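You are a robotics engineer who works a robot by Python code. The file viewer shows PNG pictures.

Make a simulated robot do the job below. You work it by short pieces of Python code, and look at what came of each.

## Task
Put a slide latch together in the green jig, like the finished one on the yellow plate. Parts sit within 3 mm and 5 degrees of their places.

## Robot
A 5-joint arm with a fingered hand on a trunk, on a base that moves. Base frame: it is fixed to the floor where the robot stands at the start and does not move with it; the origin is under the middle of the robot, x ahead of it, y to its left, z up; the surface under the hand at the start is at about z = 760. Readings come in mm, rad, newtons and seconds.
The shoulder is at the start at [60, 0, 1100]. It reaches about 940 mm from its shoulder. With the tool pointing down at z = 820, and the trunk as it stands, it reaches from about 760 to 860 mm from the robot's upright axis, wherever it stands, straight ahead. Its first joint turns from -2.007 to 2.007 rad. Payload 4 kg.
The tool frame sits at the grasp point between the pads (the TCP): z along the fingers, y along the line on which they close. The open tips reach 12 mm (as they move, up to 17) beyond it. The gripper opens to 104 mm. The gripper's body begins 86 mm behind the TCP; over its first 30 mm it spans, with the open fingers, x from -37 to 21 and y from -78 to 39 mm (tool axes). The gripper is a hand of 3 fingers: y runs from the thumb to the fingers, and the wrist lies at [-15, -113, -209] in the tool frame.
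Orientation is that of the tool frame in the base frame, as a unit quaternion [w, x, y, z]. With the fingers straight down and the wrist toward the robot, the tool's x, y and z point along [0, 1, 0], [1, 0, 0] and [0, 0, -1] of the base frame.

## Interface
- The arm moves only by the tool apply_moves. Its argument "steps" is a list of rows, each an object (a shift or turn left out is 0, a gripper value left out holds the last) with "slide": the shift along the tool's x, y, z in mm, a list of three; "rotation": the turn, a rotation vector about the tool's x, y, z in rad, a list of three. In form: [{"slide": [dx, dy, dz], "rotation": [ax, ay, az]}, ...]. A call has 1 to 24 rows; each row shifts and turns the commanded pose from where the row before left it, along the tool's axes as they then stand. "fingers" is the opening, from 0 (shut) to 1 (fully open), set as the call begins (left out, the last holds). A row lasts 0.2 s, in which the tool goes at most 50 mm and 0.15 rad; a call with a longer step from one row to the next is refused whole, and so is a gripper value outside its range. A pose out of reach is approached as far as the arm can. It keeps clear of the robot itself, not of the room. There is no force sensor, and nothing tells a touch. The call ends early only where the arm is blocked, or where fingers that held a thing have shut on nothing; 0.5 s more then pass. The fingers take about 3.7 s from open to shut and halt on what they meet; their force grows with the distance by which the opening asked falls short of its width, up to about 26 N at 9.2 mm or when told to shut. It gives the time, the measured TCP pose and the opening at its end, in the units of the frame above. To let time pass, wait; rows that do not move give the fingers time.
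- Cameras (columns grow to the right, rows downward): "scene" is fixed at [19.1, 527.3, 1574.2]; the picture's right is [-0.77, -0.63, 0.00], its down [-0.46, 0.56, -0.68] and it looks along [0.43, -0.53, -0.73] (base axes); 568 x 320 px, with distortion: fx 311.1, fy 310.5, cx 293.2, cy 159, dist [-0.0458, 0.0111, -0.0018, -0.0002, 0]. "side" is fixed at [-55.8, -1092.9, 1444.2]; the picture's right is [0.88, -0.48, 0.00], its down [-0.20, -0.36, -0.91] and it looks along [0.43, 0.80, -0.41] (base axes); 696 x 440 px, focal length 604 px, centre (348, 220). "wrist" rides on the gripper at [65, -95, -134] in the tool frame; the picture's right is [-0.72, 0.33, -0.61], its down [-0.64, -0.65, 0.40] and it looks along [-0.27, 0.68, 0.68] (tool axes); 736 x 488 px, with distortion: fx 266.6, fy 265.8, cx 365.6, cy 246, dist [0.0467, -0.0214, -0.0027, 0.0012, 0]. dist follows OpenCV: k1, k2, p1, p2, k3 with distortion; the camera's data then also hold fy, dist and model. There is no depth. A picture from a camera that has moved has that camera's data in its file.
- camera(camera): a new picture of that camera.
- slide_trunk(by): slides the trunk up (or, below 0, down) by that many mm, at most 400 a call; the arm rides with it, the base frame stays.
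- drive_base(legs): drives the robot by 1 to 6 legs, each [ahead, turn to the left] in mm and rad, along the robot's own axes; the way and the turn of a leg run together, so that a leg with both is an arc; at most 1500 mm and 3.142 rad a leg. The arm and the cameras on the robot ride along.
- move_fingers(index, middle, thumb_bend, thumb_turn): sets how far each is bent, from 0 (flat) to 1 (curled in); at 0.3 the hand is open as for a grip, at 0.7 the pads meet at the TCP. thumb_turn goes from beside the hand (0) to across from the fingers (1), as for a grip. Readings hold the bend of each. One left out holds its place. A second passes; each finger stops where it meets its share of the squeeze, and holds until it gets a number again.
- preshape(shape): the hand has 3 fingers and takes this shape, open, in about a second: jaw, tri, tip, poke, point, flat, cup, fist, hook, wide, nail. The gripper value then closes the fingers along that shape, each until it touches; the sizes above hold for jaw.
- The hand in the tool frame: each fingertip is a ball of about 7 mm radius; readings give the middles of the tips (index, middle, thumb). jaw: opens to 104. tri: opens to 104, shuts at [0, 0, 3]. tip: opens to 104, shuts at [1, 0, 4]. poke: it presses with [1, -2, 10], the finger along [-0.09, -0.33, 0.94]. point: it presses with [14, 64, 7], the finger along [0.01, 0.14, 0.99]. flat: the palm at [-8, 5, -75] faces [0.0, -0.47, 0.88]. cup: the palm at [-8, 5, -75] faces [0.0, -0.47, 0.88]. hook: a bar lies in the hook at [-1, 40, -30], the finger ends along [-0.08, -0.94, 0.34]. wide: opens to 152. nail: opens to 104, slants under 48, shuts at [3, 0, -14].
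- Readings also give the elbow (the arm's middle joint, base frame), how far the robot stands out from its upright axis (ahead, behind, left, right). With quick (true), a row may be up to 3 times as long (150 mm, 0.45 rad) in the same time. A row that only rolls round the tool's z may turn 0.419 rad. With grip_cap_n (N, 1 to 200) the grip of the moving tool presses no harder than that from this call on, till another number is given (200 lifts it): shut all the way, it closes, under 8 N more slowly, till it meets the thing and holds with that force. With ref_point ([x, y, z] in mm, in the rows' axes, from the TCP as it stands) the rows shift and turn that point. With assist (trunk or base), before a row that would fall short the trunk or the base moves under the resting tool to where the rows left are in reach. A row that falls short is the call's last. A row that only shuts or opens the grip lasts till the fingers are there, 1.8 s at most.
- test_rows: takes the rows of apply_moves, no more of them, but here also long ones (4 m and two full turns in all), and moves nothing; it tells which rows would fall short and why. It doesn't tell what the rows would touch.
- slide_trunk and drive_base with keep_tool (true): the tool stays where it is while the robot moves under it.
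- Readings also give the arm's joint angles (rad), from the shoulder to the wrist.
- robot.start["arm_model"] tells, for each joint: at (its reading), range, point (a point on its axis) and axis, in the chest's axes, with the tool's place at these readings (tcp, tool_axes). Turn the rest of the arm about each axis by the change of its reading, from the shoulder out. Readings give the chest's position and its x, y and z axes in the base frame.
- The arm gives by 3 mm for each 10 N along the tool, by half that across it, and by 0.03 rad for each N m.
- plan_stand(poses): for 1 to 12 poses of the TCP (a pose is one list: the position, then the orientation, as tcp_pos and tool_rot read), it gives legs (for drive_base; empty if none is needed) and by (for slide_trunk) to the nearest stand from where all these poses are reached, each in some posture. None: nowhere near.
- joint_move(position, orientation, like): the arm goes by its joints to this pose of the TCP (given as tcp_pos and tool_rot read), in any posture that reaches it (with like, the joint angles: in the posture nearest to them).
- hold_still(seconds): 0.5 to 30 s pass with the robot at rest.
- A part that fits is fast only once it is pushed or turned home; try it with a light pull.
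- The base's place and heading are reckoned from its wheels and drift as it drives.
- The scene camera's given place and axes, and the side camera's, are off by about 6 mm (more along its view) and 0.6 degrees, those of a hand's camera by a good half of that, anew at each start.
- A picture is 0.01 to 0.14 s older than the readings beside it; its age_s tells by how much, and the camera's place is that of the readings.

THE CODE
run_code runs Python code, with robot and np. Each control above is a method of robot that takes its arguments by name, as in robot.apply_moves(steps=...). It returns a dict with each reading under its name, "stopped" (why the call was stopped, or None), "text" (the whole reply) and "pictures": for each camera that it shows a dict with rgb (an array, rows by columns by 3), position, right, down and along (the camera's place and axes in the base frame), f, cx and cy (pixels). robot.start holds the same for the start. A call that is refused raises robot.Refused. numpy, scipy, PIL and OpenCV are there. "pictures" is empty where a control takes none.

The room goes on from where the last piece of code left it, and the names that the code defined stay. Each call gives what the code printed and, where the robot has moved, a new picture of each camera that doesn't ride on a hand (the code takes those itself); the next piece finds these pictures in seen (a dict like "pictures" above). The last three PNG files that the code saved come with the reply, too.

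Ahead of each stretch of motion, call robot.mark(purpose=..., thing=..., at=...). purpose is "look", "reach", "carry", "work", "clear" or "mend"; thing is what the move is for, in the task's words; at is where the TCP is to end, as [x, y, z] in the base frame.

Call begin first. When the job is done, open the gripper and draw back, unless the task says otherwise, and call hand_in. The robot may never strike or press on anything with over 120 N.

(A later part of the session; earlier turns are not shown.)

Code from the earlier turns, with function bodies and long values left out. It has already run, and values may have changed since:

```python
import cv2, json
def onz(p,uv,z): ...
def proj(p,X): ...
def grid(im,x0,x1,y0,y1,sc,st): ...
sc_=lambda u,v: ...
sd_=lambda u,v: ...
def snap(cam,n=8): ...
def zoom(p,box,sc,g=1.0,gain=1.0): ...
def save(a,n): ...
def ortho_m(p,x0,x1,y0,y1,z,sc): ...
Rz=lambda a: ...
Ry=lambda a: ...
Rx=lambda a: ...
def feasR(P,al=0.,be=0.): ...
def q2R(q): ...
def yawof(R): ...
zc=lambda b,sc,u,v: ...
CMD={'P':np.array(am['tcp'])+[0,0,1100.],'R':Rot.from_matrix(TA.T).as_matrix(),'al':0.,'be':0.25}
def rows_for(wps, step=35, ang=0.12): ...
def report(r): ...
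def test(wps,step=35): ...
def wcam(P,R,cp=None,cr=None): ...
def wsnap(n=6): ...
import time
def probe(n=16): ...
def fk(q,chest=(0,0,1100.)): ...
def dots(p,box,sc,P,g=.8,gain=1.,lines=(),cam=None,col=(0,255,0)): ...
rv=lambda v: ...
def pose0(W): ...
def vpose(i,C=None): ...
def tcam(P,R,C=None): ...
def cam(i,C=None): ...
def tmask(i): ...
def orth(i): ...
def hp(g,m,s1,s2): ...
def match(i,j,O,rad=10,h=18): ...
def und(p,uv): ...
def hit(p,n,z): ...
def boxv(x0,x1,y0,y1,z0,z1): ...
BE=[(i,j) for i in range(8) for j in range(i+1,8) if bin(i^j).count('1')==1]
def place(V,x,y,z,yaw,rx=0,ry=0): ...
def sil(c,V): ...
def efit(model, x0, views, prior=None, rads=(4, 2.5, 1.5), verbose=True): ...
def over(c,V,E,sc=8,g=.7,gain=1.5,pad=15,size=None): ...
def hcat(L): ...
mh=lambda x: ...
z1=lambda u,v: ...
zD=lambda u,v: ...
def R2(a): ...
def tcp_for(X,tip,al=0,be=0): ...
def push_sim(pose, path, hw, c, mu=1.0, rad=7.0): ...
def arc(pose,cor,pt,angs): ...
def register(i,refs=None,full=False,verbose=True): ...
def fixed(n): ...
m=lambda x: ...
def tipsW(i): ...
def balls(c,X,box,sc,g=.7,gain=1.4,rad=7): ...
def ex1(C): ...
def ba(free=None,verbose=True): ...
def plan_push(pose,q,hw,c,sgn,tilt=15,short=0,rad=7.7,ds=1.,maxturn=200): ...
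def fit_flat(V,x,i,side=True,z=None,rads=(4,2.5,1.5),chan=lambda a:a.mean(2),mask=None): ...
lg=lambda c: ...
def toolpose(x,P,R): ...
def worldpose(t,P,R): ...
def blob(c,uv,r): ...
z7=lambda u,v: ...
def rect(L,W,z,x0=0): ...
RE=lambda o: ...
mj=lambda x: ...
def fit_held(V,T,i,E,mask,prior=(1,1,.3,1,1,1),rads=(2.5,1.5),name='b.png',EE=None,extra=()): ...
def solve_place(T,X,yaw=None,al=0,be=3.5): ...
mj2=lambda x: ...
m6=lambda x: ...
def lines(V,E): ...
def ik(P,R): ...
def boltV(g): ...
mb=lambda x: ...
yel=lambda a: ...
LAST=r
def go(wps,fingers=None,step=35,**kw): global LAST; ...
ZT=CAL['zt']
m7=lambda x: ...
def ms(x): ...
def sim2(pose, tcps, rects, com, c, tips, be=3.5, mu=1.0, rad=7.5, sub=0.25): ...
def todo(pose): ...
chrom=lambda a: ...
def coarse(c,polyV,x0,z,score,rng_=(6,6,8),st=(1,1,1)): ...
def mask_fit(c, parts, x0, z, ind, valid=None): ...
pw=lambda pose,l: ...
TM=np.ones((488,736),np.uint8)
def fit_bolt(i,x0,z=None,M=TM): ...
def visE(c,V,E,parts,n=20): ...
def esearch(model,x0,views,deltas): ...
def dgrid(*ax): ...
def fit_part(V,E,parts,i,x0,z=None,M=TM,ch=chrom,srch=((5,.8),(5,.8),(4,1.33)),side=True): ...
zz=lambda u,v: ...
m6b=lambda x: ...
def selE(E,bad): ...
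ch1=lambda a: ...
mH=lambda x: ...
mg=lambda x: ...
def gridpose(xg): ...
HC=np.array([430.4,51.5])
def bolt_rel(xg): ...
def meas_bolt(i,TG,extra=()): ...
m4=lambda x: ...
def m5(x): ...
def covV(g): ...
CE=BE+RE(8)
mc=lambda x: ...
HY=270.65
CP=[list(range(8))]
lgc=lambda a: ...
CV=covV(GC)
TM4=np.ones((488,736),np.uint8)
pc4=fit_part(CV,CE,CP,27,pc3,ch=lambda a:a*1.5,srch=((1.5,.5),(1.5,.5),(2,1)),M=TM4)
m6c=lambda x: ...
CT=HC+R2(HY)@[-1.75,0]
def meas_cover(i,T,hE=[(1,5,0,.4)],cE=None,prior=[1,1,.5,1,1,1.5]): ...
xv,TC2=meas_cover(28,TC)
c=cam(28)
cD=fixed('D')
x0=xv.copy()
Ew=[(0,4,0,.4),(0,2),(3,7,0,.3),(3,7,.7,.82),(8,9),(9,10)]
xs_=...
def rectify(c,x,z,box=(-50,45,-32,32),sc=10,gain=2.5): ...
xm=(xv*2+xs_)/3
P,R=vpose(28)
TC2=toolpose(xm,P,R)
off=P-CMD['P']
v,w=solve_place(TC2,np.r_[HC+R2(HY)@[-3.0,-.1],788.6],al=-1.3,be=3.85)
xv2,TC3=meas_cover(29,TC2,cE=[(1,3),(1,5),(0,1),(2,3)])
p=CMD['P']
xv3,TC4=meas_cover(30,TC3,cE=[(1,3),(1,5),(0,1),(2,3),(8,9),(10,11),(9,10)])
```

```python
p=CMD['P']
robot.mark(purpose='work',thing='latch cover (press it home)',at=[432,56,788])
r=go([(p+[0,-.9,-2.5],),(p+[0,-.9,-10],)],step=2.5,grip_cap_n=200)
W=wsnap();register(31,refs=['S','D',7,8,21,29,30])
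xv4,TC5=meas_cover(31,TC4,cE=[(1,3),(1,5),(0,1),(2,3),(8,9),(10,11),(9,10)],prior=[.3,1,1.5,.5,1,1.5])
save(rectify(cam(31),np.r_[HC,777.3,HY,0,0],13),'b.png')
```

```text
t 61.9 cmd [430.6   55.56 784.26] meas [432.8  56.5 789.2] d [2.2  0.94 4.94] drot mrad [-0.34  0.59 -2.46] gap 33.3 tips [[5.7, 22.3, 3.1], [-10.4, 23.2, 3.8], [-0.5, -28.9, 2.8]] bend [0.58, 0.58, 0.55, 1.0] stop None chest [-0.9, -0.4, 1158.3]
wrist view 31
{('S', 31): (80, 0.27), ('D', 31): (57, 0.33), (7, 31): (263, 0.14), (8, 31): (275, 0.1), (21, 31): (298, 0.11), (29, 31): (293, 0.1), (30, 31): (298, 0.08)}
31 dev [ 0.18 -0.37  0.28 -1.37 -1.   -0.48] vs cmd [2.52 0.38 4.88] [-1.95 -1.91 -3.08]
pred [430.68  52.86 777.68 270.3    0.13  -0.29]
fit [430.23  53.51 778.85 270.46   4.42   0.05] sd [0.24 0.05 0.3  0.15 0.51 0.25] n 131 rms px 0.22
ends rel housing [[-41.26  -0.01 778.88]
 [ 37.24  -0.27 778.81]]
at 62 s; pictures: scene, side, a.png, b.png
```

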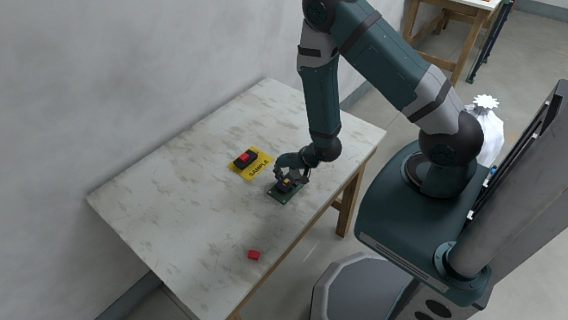

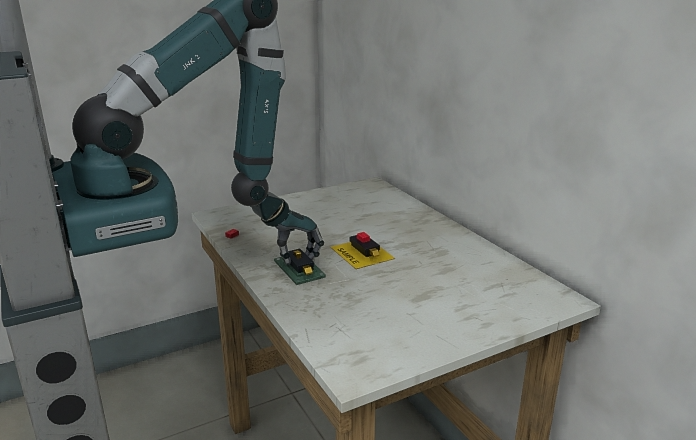

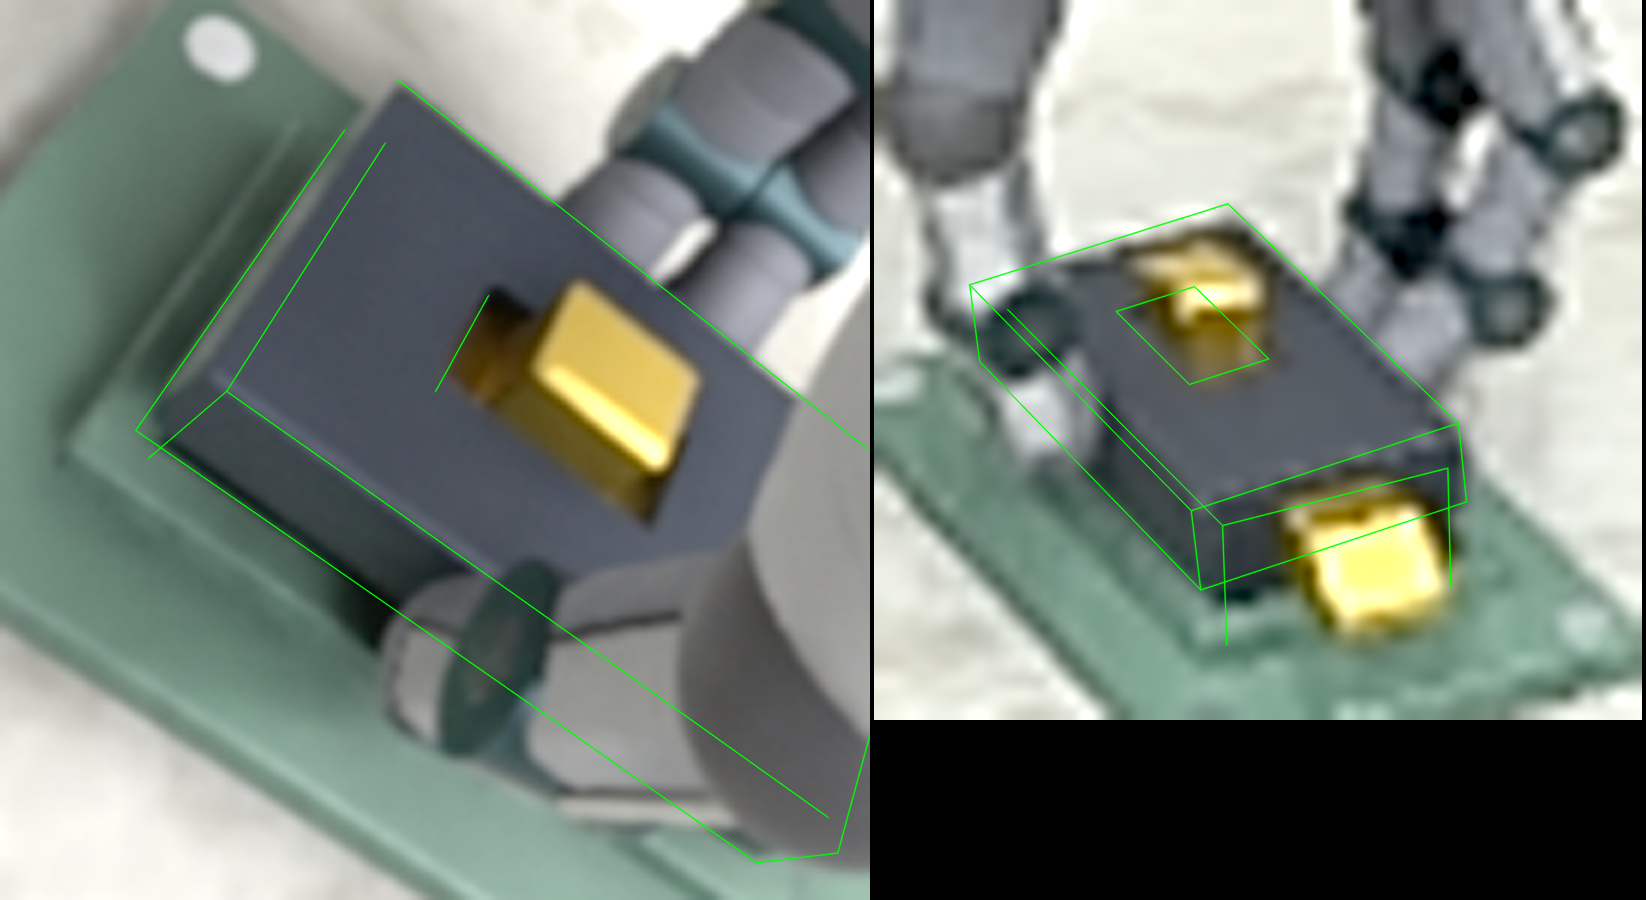

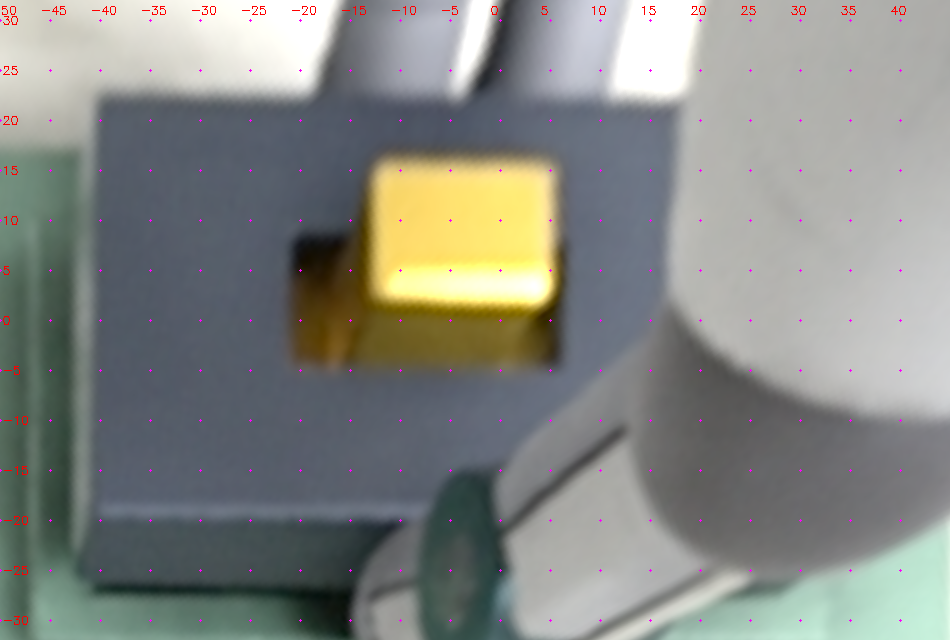

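```python
SIDE={31:fixed('D')}
p=CMD['P']
r=go([(p+[-.8,0,-6],)],step=2)
W=wsnap();register(32,refs=['S','D',7,8,21,30,31]);SIDE[32]=fixed('D')
save(np.vstack([rectify(cam(i),np.r_[HC,777.3,HY,0,0],13) for i in(31,32)]),'b.png')
V=place(CV,*CT,777.3,HY)
save(hcat([dots(SIDE[i],(277,235,325,280),16,[],.7,2,lines(V,[(1,3),(3,7),(5,7),(6,7)])) for i in(31,32)]),'a.png')
```

```text
t 63.1 cmd [429.8   55.56 778.26] meas [431.7  56.1 787.1] d [1.9  0.54 8.84] drot mrad [-4.51  2.   -5.2 ] gap 33.5 tips [[5.7, 22.7, 4.3], [-10.6, 21.4, 2.8], [0.1, -29.3, 2.6]] bend [0.58, 0.59, 0.55, 1.0] stop None chest [-2.1, 0.2, 1159.5]
wrist view 32
{('S', 32): (81, 0.28), ('D', 32): (56, 0.31), (7, 32): (267, 0.13), (8, 32): (280, 0.11), (21, 32): (301, 0.11), (30, 32): (297, 0.09), (31, 32): (296, 0.06)}
32 dev [ 0.33 -0.24  0.57 -0.82 -1.06  0.11] vs cmd [3.46 0.64 9.48] [-6.24 -1.04 -3.26]
at 63 s; pictures: scene, side, b.png, a.png
```

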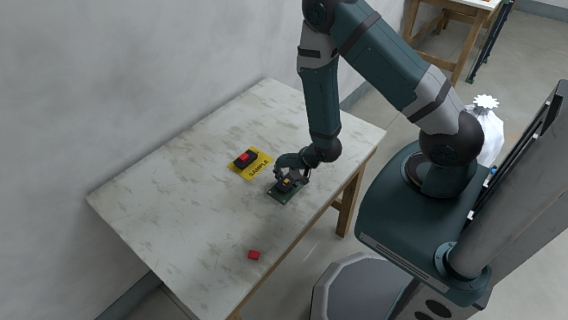

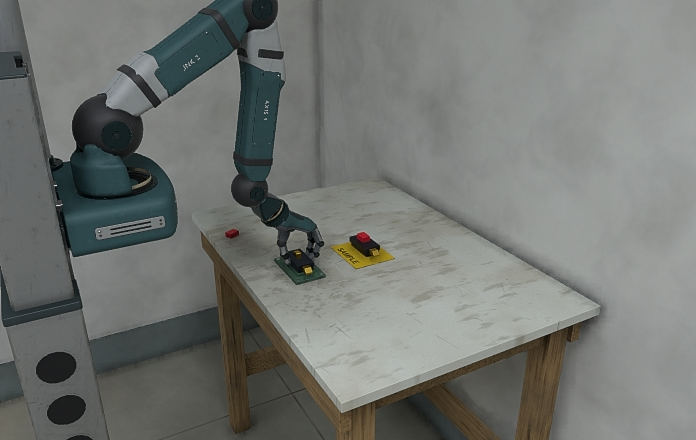

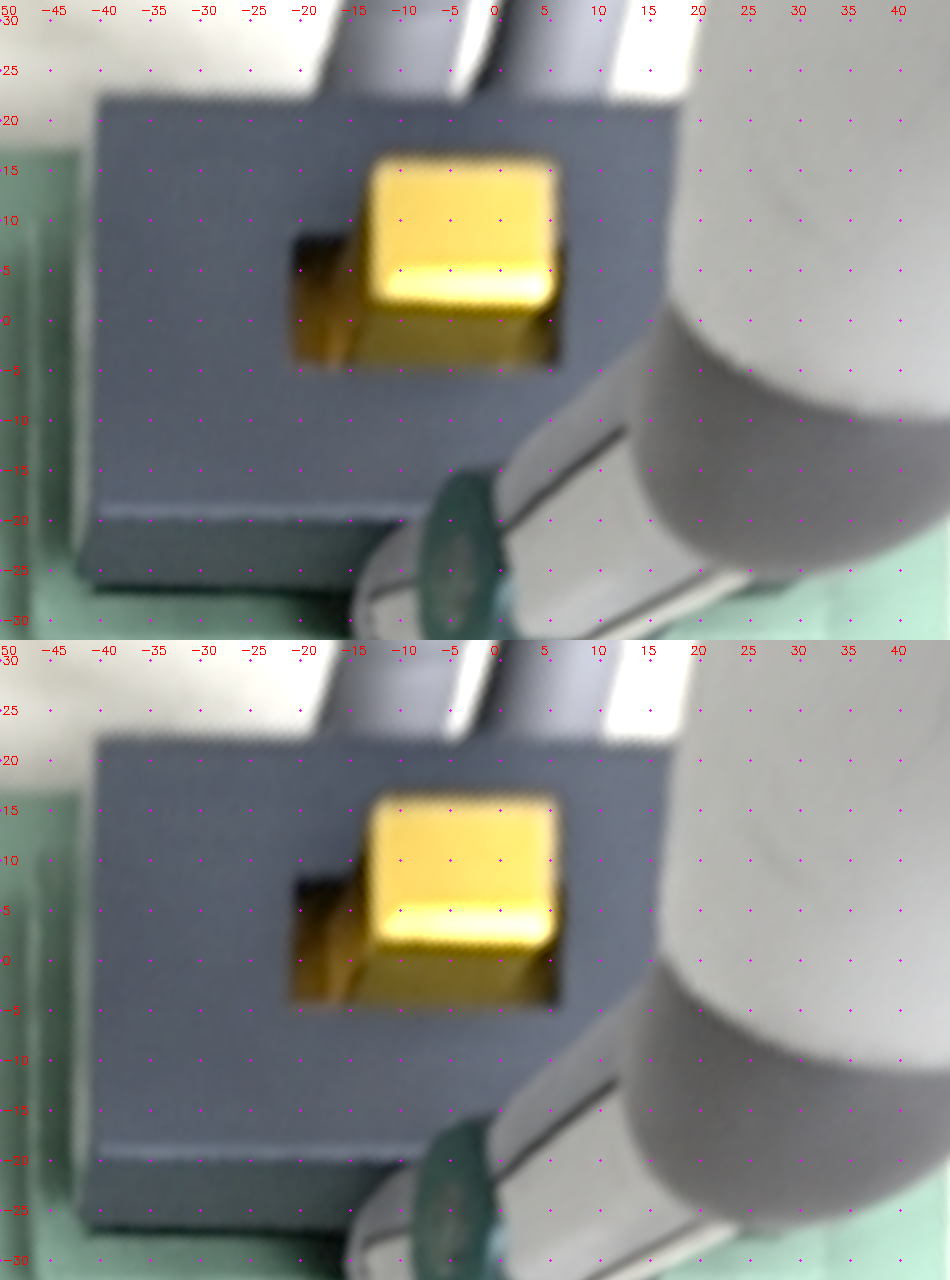

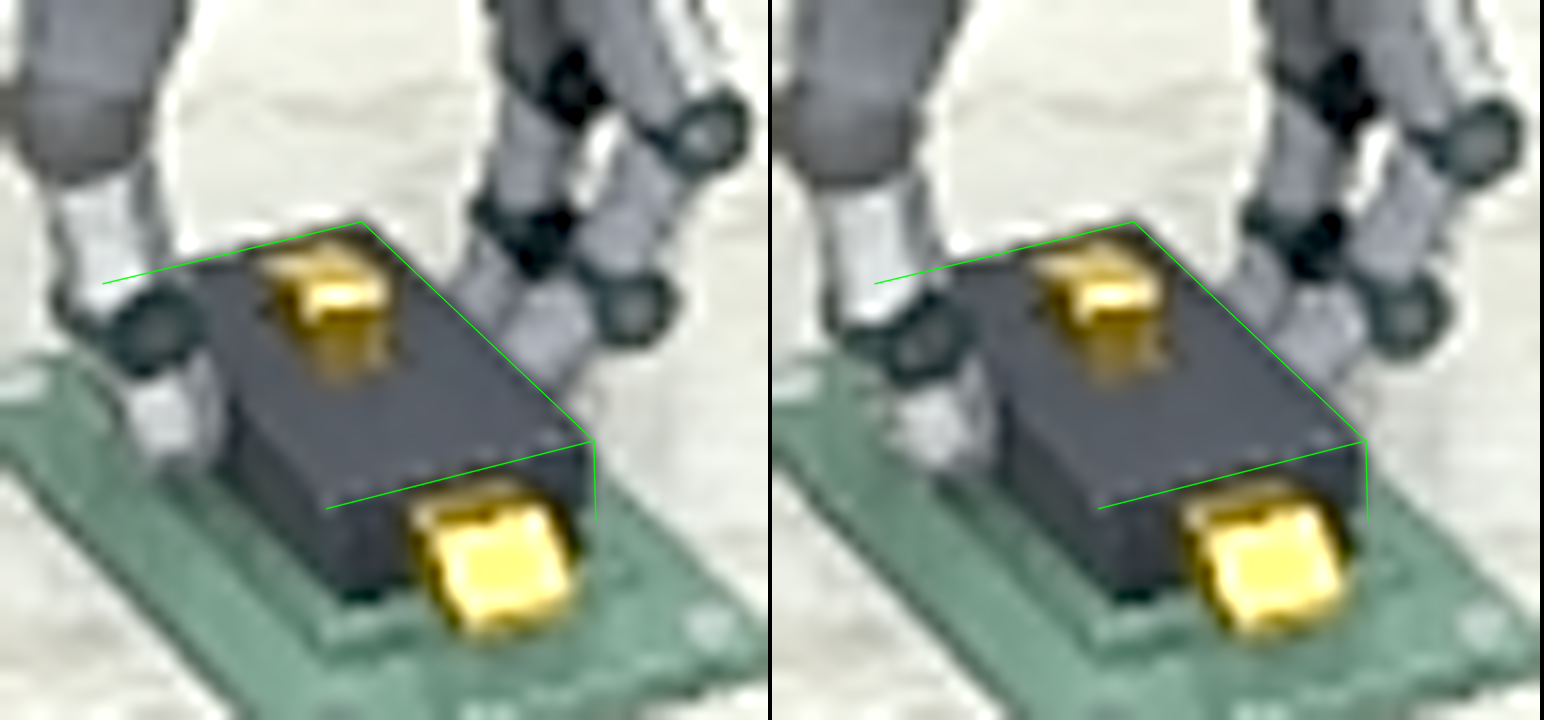

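```python
p=CMD['P']
robot.mark(purpose='work',thing='latch cover (light pull to check the fit)',at=[432,56,793])
r=go([([430.4,55.6,788],),([430.6,55.6,793.3],)],step=4)
W=wsnap();register(33,refs=['S','D',7,8,21,30,31]);SIDE[33]=fixed('D')
save(hcat([zoom(cam(i),(275,230,405,350),5,.6,2.5) for i in(30,31,33)]),'b.png')
save(hcat([dots(SIDE[i],(277,235,325,280),16,[],.7,2,lines(V,[(1,3),(3,7),(5,7),(6,7)])) for i in(32,33)]),'a.png')
```

```text
t 64.5 cmd [430.6  55.6 793.3] meas [432.4  56.4 791.3] d [ 1.8  0.8 -2. ] drot mrad [ 2.56 -2.25 -3.7 ] gap 32.4 tips [[5.7, 22.7, 4.3], [-10.1, 22.7, 4.1], [-0.5, -28.6, 3.2]] bend [0.58, 0.58, 0.55, 1.0] stop None chest [0.2, -0.3, 1159.2]
wrist view 33
{('S', 33): (78, 0.26), ('D', 33): (57, 0.31), (7, 33): (259, 0.13), (8, 33): (270, 0.09), (21, 33): (294, 0.1), (30, 33): (295, 0.07), (31, 33): (289, 0.08)}
33 dev [ 0.17 -0.41  0.63 -0.54  0.06  0.3 ] vs cmd [ 2.08  0.31 -1.06] [ 1.12 -2.2  -2.81]
at 64 s; pictures: scene, side, b.png, a.png
```

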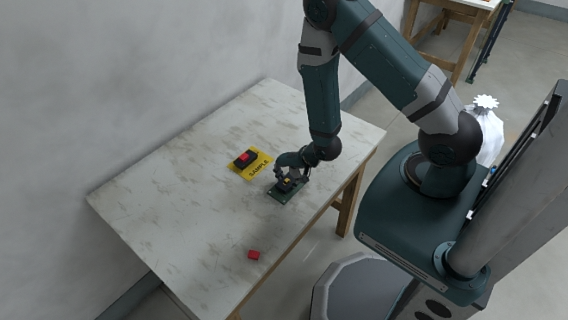

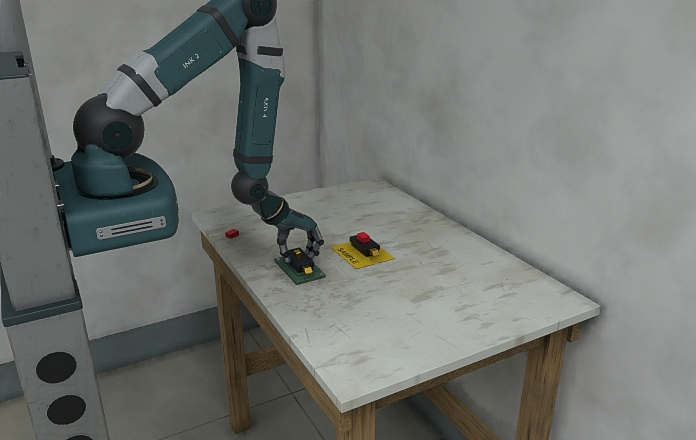

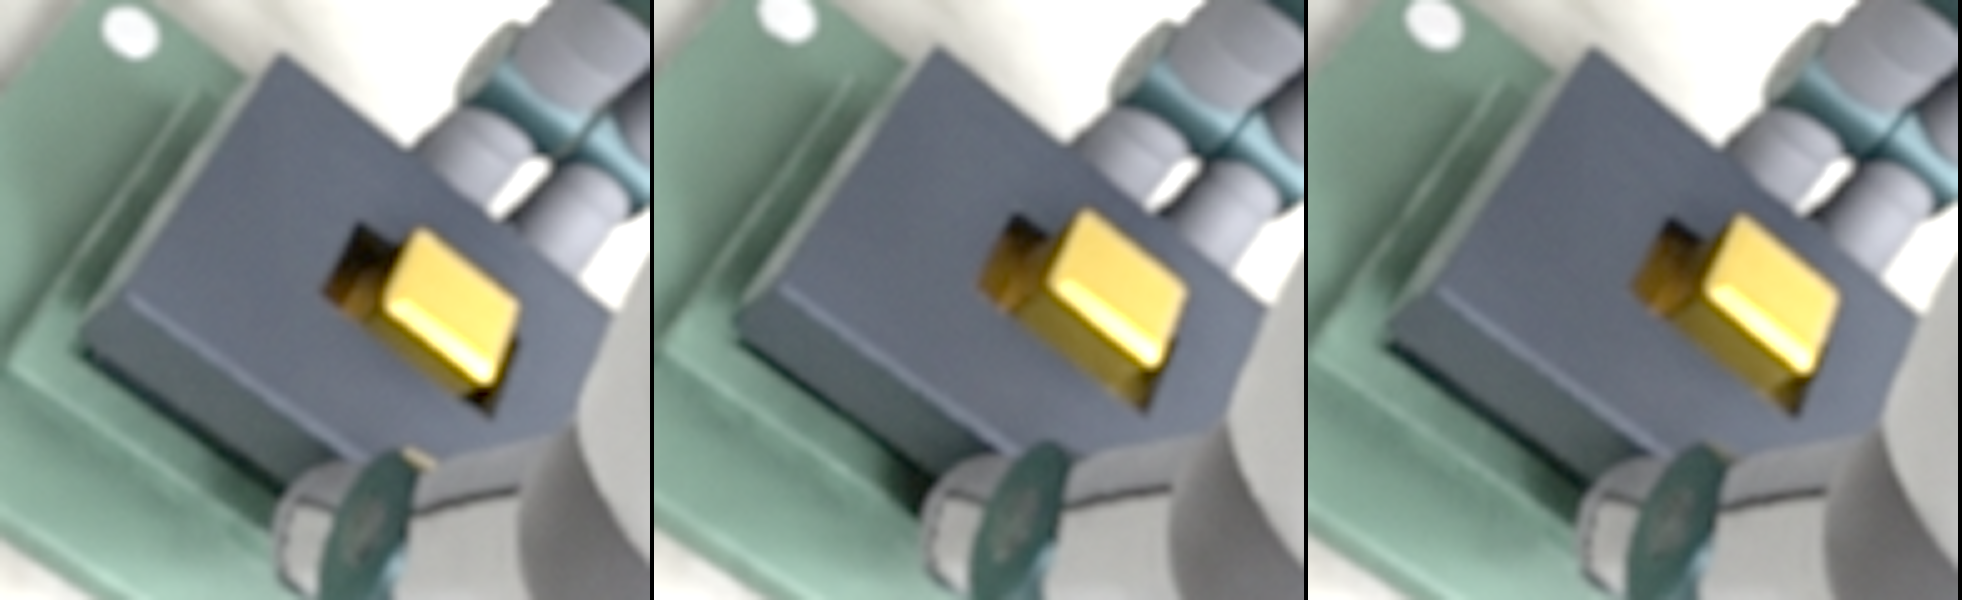

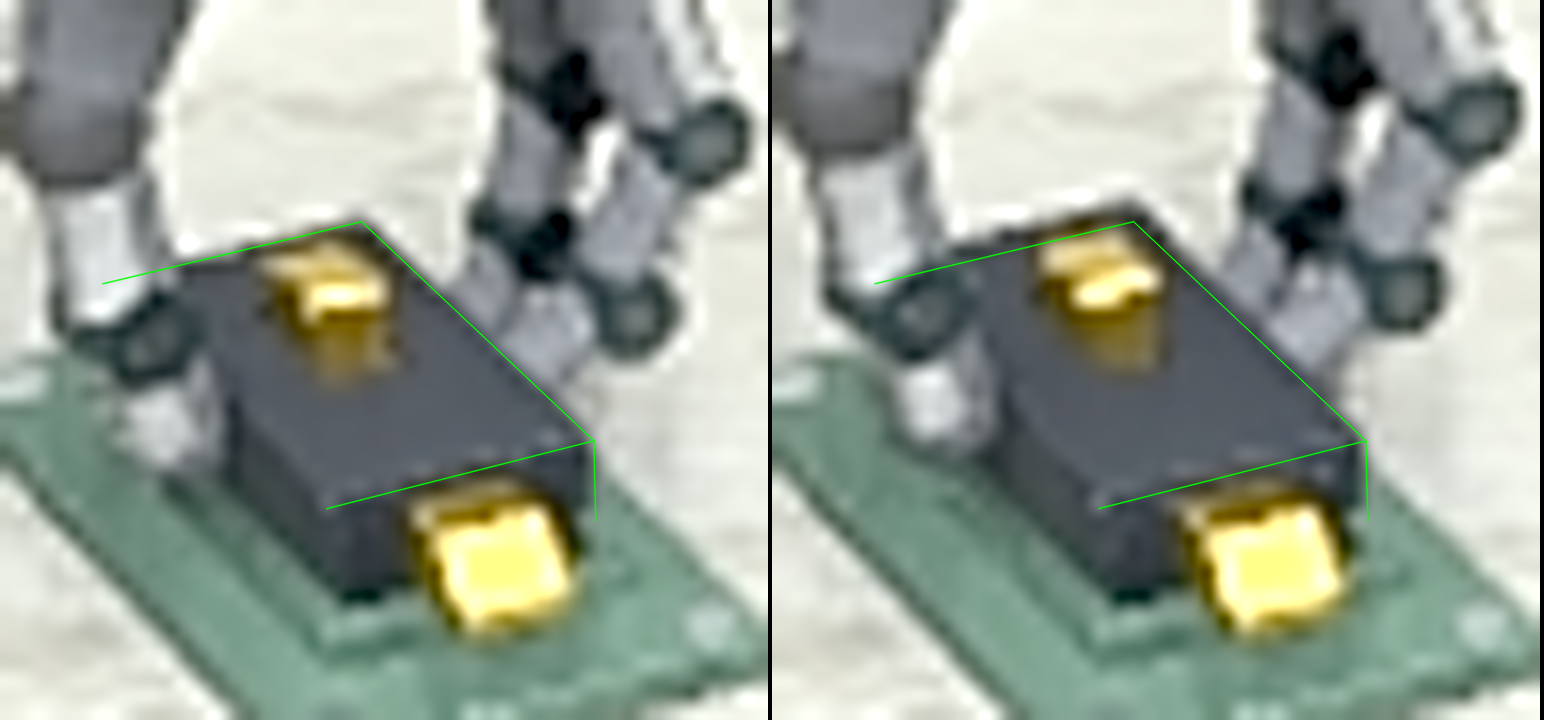

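```python
r=go([([430.2,55.6,786.3],)],step=3.5)
robot.mark(purpose='clear',thing='latch cover',at=[432,58,835])
r=go([([430.2,55.6,789],)],fingers=0.55)
r=go([([430.5,56,803],),([431,60,835],0,3.5)],fingers=0.62,step=32)
time.sleep(.3)
W=wsnap();register(34,refs=['S','D',7,8,12,19,20,28]);SIDE[34]=fixed('D');cS=fixed('S')
c=cam(34);cD=SIDE[34];x0=np.r_[CT,777.5,HY,0,0]
xk=efit(m6c,x0,[(c,c['f32']*1.5,[(0,2),(3,7,0,.85),(1,3)],TM),(cD,cD['f32'].mean(2),[(1,3),(3,7),(6,7),(0,1)]*3,None)],prior=[2,2,2,1,.1,1],rads=(2,1.5))
V=m6c(xk);save(hcat([dots(c,(235,240,410,400),6,[],.7,2,lines(V,visE(c,V,CE,CP))),dots(cD,(277,240,325,280),16,[],.7,2,lines(V,[(1,3),(3,7),(6,7),(0,1)]))]),'a.png')
save(hcat([zoom(cD,(277,242,325,282),16,.6,2),zoom(cD,(341,224,389,264),16,.6,2)]),'b.png')
```

```text
t 65.2 cmd [430.2  55.6 786.3] meas [432.7  56.1 788.3] d [2.5 0.5 2. ] drot mrad [-1.68 -3.7  -3.75] gap 32.7 tips [[5.7, 22.7, 4.3], [-10.1, 22.7, 4.1], [-0.5, -28.6, 3.2]] bend [0.58, 0.58, 0.55, 1.0] stop None chest [-0.2, 0.7, 1160.7]
t 65.9 cmd [430.2  55.6 789. ] meas [431.5  56.1 787.7] d [ 1.3  0.5 -1.3] drot mrad [ 1.03 -0.89 -0.8 ] gap 41.2 tips [[6.1, 25.4, 3.9], [-9.8, 25.8, 4.0], [0.1, -31.9, 2.3]] bend [0.55, 0.55, 0.55, 1.0] stop None chest [0.3, 0.7, 1160.3]
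t 67.0 cmd [431.  60. 835.] meas [433.1  59.3 833.6] d [ 2.1 -0.7 -1.4] drot mrad [-1.08  1.12  4.64] gap 63.6 tips [[5.9, 39.8, 4.2], [-11.1, 40.0, 3.9], [-0.1, -40.6, 3.3]] bend [0.45, 0.45, 0.47, 1.0] stop None chest [-0.8, 0.3, 1159.6]
wrist view 34
{('S', 34): (113, 0.23), ('D', 34): (89, 0.35), (7, 34): (314, 0.11), (8, 34): (276, 0.12), (12, 34): (317, 0.11), (19, 34): (366, 0.11), (20, 34): (352, 0.1), (28, 34): (323, 0.11)}
34 dev [ 0.56 -0.06 -0.1  -0.74 -0.33 -0.66] vs cmd [ 2.72 -0.46 -0.89] [-3.04  1.75  4.66]
fit [431.13  53.52 777.93 270.37  -0.     0.27] sd [0.12 0.04 0.18 0.16 0.1  0.27] n 188 rms px 0.11
at 67 s; pictures: scene, side, a.png, b.png
```

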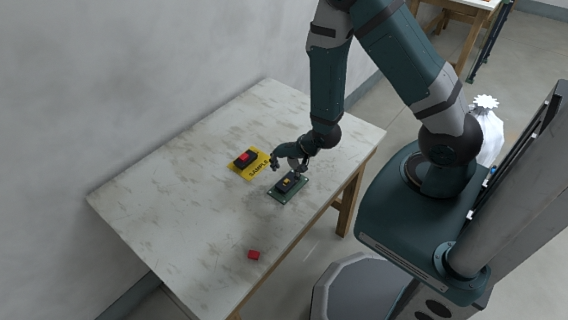

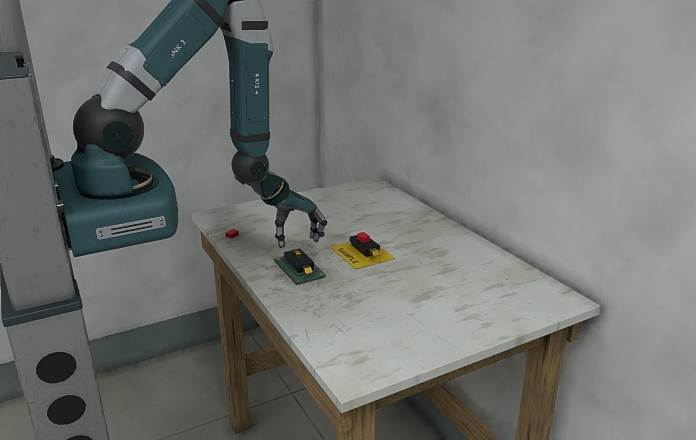

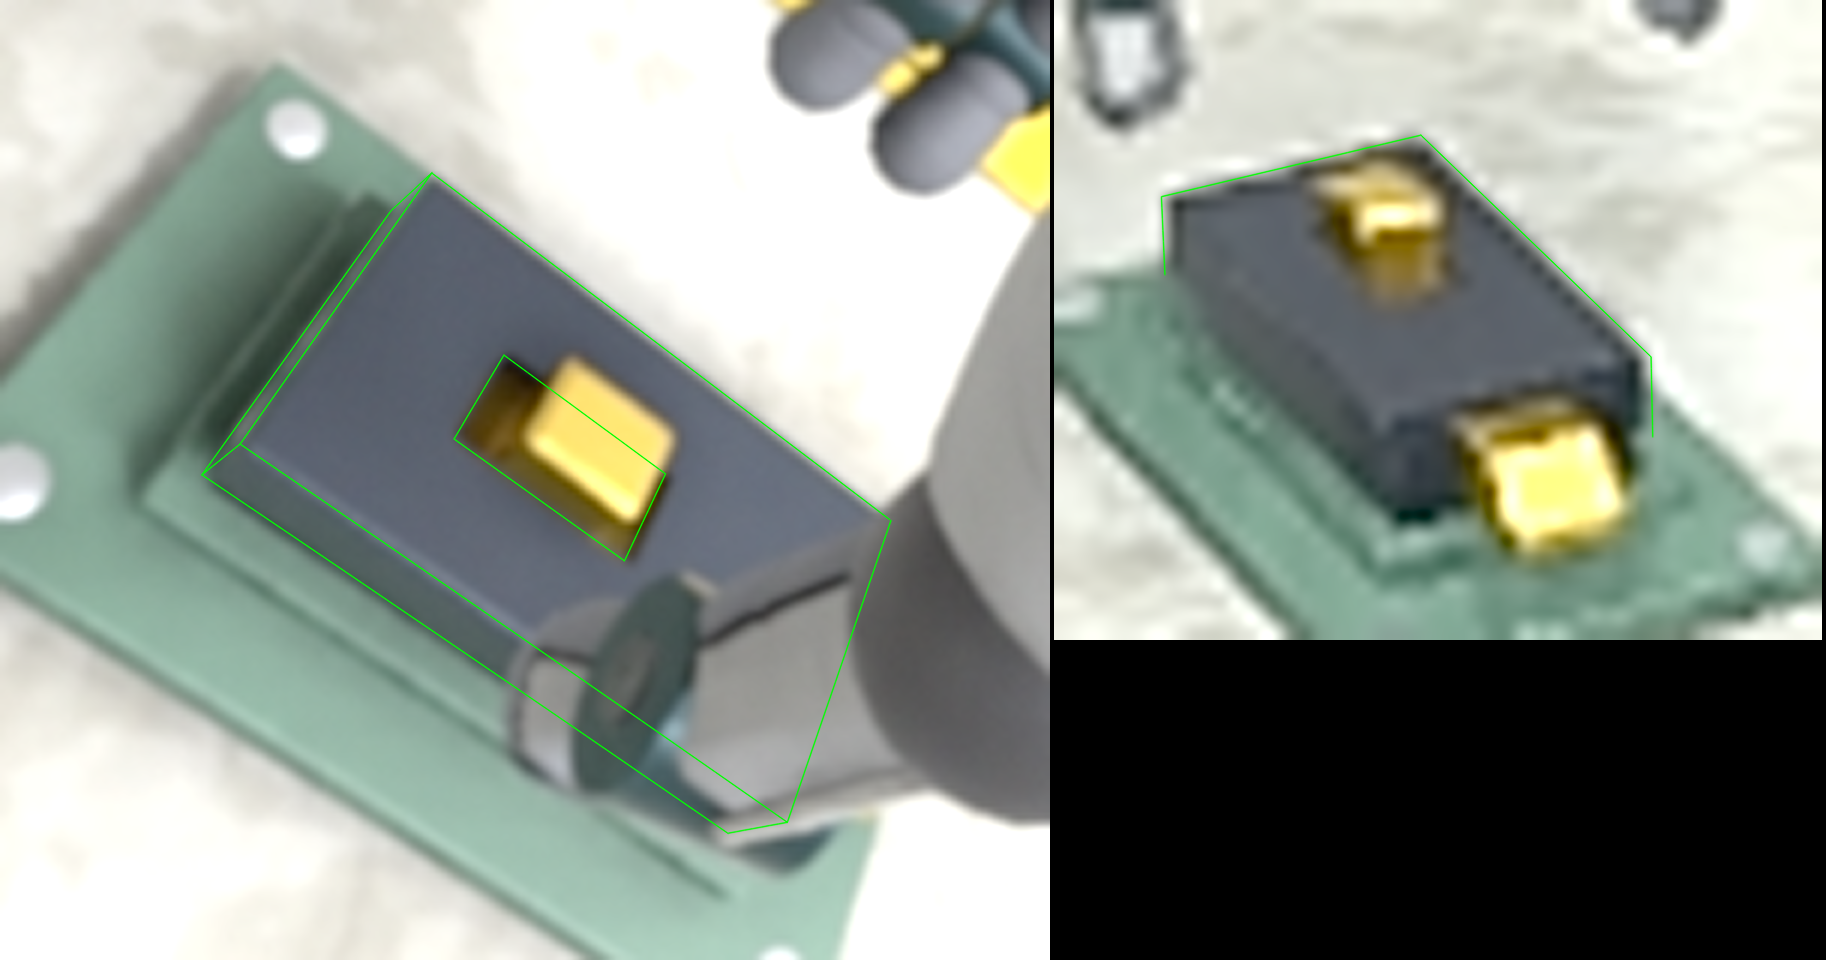

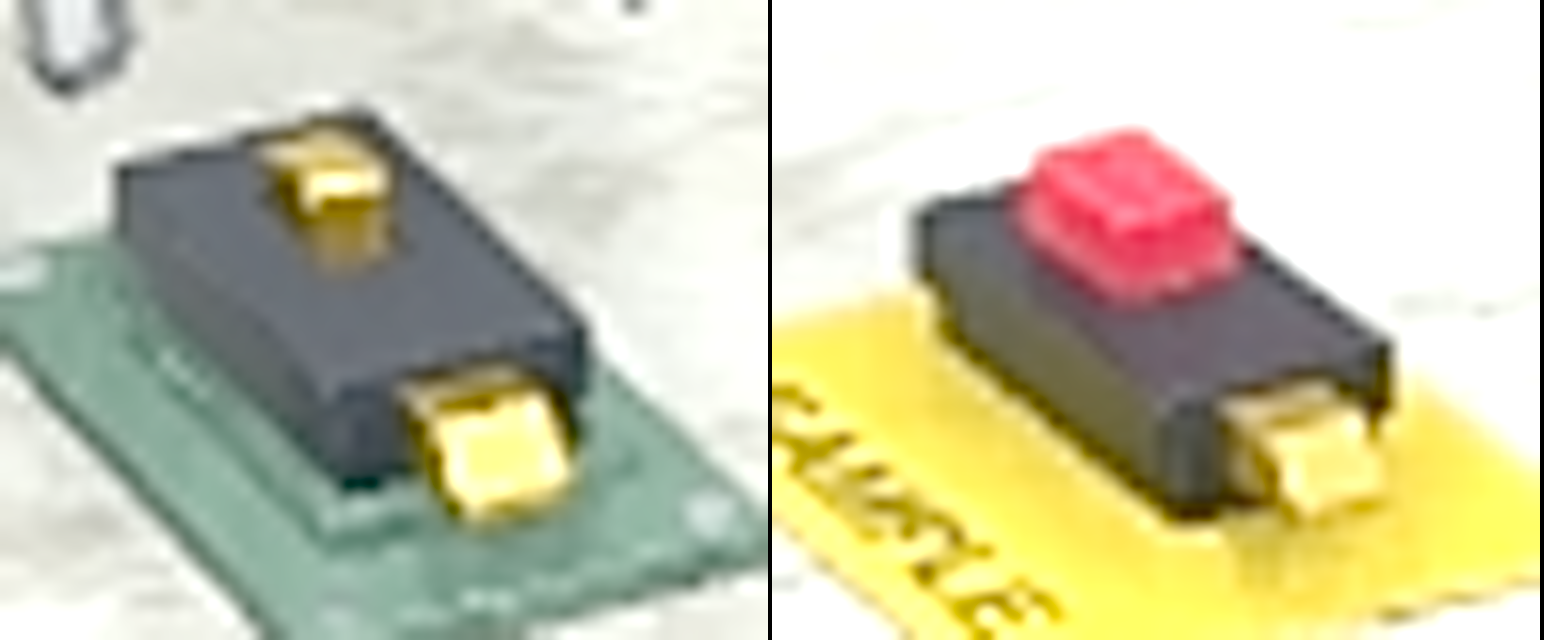

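```python
KV=boxv(-14.8,14.8,-11,11,0,12);mk=lambda x:place(KV,x[0],x[1],ZT,x[2]);red=lambda a:a[...,1]
x0=[350,296,22];cs=[cam('S'),cam('D')]
xk0=efit(mk,x0,[(k,k['f32'][...,1],[e+(0,1,1) for e in sil(k,mk(x0))],None) for k in cs],rads=(3,2,1.5));print(todo(xk0+[0,0,0]),onz(cam('D'),(193,213),ZT),onz(cam('D'),(341,403),ZT))
tips=np.array(LAST['fingertips']);st=pw(xk0,[11,11+6+5]);T1=tcp_for([*st,ZT+9.5],tips[1],0,3.5);print(T1)
print(proj(tcam(np.array([362,215,832.]),feasR([362,215,832],0,3.5)),[*xk0[:2],770]))
test([([362,215,832],),(T1+[0,0,30],),(T1,),(T1+[-20,-60,0],)])
robot.mark(purpose='reach',thing='red knob',at=T1.round().tolist())
r=go([([362,215,832],)],step=36)
W=wsnap();register(35,refs=['S','D',7,12,19,34]);save(zoom(W,(0,0,736,488),2,.8),'b.png')
mk2=lambda x:place(boxv(-x[3]/2,x[3]/2,-x[4]/2,x[4]/2,0,x[5]),x[0],x[1],ZT,x[2]);x0=np.r_[xk0,29.6,22,12];cs=[cam(35),cam('D'),cam('S')]
xk1=efit(mk2,x0,[(k,k['f32'][...,1]-k['f32'][...,0]*(k is cs[0]),[e+(0,1,1) for e in sil(k,mk2(x0))],None) for k in cs],prior=[3,3,5,1,1,1],rads=(4,2,1.5))
save(hcat([over(k,mk2(xk1),BE,size=550,pad=6) for k in cs]),'a.png')
```

```text
fit [350.55 297.26  26.21] sd [0.24 0.24 1.93] n 47 rms px 0.16
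-77.85075050306006 [301.11 490.2  759.96] [ 304.84 -397.97  759.96]
[313.95 302.71 774.03]
[[255.84 234.98]]
11 every row is in reach
fingertips at the last pose, as now bent (base frame): [[322.0, 272.0, 770.0], [334.0, 259.0, 769.0], [263.0, 217.0, 770.0]]
t 68.4 cmd [362. 215. 832.] meas [363.5 213.3 829.9] d [ 1.5 -1.7 -2.1] drot mrad [ 2.66 -2.06  4.79] gap 63.6 tips [[5.9, 39.8, 4.2], [-11.1, 40.0, 3.9], [-0.1, -40.6, 3.3]] bend [0.45, 0.45, 0.47, 1.0] stop None chest [-1.1, 0.6, 1159.7]
wrist view 35
{('S', 35): (75, 0.28), ('D', 35): (69, 0.57), (7, 35): (4, 0.25), (19, 35): (7, 0.15), (34, 35): (8, 0.2)}
35 dev [ 0.75 -1.44  0.41 -0.18 -2.37 -0.03] vs cmd [ 2.64 -2.38 -1.07] [ 1.5  -5.43  3.97]
fit [350.55 297.41  26.29  28.81  20.89  12.66] sd [0.09 0.08 0.23 0.21 0.09 0.28] n 138 rms px 0.16
at 68 s; pictures: scene, side, b.png, a.png
```

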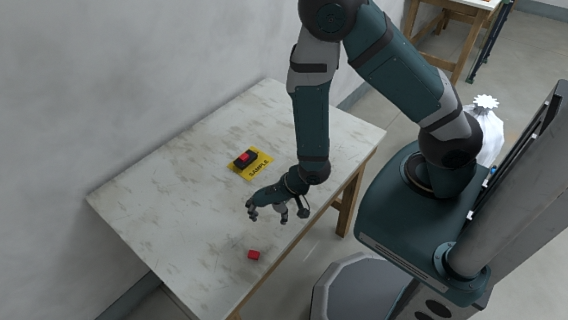

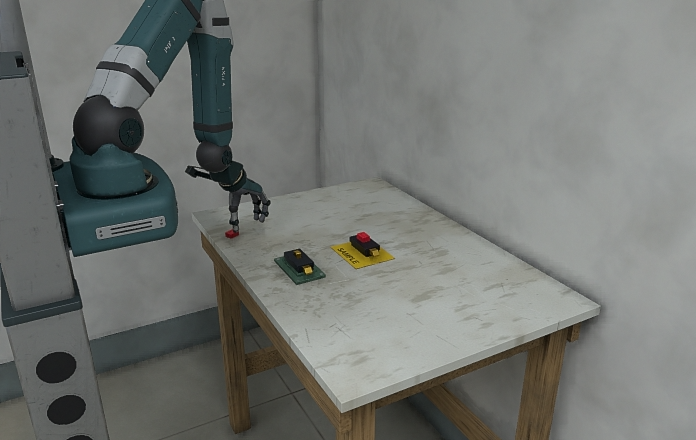

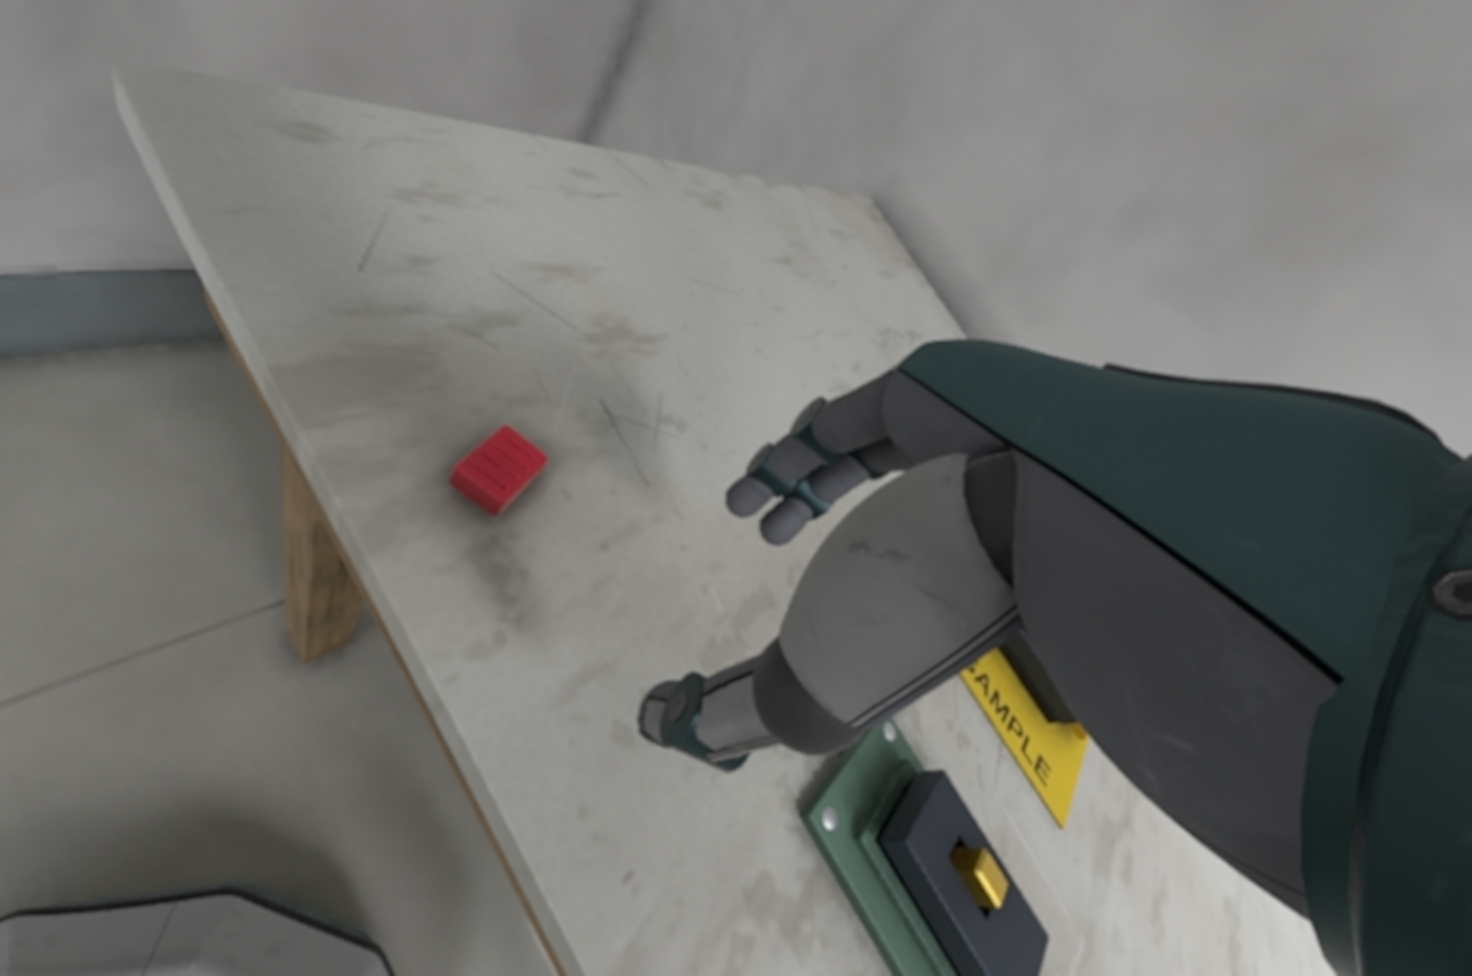

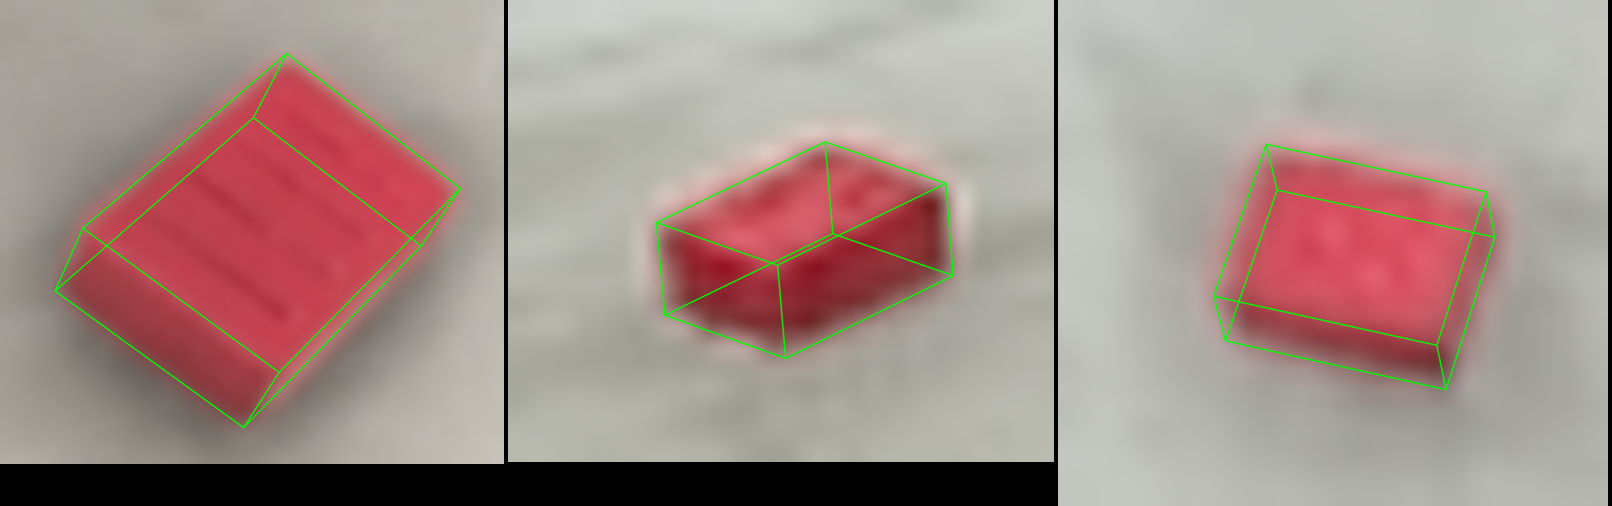

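```python
KV=boxv(-14.6,14.6,-10.7,10.7,0,12.4);KR=[(-14.6,14.6,10.7)];pk=xk1[:3]
path=[pw(pk,[11,10.7+5.5+6])]+arc(pk,[-22,-6],[11,16.2],np.linspace(0,-50,6))
tc=[tcp_for([*q,ZT+9.3],tips[1],0,3.5) for q in path];off=np.array([1.6,-1.0,-.5])
for c_ in(13,15.5,18):
    pe,con=sim2(pk,tc,KR,0,c_,tips,rad=5.5,mu=.6);print(c_,pe,con,round(todo(pe),1))
r=go([(tc[0]-off+[8,-14,38],0,3.5,32),(tc[0]-off+[0,0,22],0,3.5,30),(tc[0]-off+[0,0,7],0,3.5,25),(tc[0]-off+[0,0,.5],)])
robot.mark(purpose='work',thing='red knob (turn it on the table to the heading of the stem)',at=tc[-1].round().tolist())
r=go([(t-off,) for t in tc[1:]],step=10)
W=wsnap();register(36,refs=['S','D',35])
def fit_knob(i,x0,M=TM,z=None):
    z=ZT if z is None else z;c=cam(i);a=c['f32'];im=a[...,1]-a[...,0];ind=np.clip((-im-50)/25,-1,1)*M
    x=mask_fit(c,[KV],x0,z,ind);x=mask_fit(c,[KV],x,z,ind);print('coarse',x);m=lambda x:place(KV,x[0],x[1],z,x[2])
    x=efit(m,x,[(c,im,[e+(0,1,1) for e in sil(c,m(x))],M)],rads=(3,2,1.5))
    save(hcat([over(k,m(x),BE,size=750,pad=pd) for k,pd in((c,35),(fixed('S'),12))]),'a.png')
    print('todo',todo(x),[np.r_[R2(-x[2])@(t[:2]-x[:2]),t[2]-z] for t in tipsW(i)]);return x
pk1=fit_knob(36,sim2(pk,tc,KR,0,16,tips,rad=5.5,mu=.6)[0])
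```

```text
13 [355.7  282.97 -42.97] [(1, array([ 8.2, 10.7]))] -10.6
15.5 [358.21 279.53 -34.06] [(1, array([ 6.6, 10.7]))] -20.1
18 [360.19 277.22 -24.64] [(1, array([ 6.4, 10.7]))] -30.0
t 70.1 cmd [312.24 304.01 774.83] meas [313.7 305.1 774.1] d [ 1.46  1.09 -0.73] drot mrad [-2.35 -1.16  1.15] gap 63.6 tips [[5.9, 39.8, 4.2], [-11.1, 40.0, 3.9], [-0.1, -40.6, 3.3]] bend [0.45, 0.45, 0.47, 1.0] stop None chest [-0.9, 0.4, 1159.7]
t 71.7 cmd [332.7  274.56 774.33] meas [333.5 274.5 773. ] d [ 0.8  -0.06 -1.33] drot mrad [-1.35 -0.27 -1.42] gap 63.6 tips [[5.9, 39.8, 4.2], [-11.1, 40.0, 3.9], [-0.1, -40.6, 3.3]] bend [0.45, 0.45, 0.47, 1.0] stop None chest [-1.0, 0.3, 1159.7]
wrist view 36
{('S', 36): (22, 0.38), ('D', 36): (21, 0.54), (35, 36): (77, 0.14)}
36 dev [ 0.42 -1.62  0.47  0.1  -1.24  1.63] vs cmd [ 2.11 -0.85  0.04] [-0.97 -2.25  1.52]
coarse [359.68 276.05 -23.24]
fit [357.78 276.67 -21.5 ] sd [0.06 0.04 0.3 ] n 67 rms px 0.18
todo -32.94675928578732 [array([-5.2 , 26.17, 10.6 ]), array([ 9.5 , 17.65,  9.9 ]), array([-41.15, -46.  ,  11.08])]
at 72 s; pictures: scene, side, a.png
```

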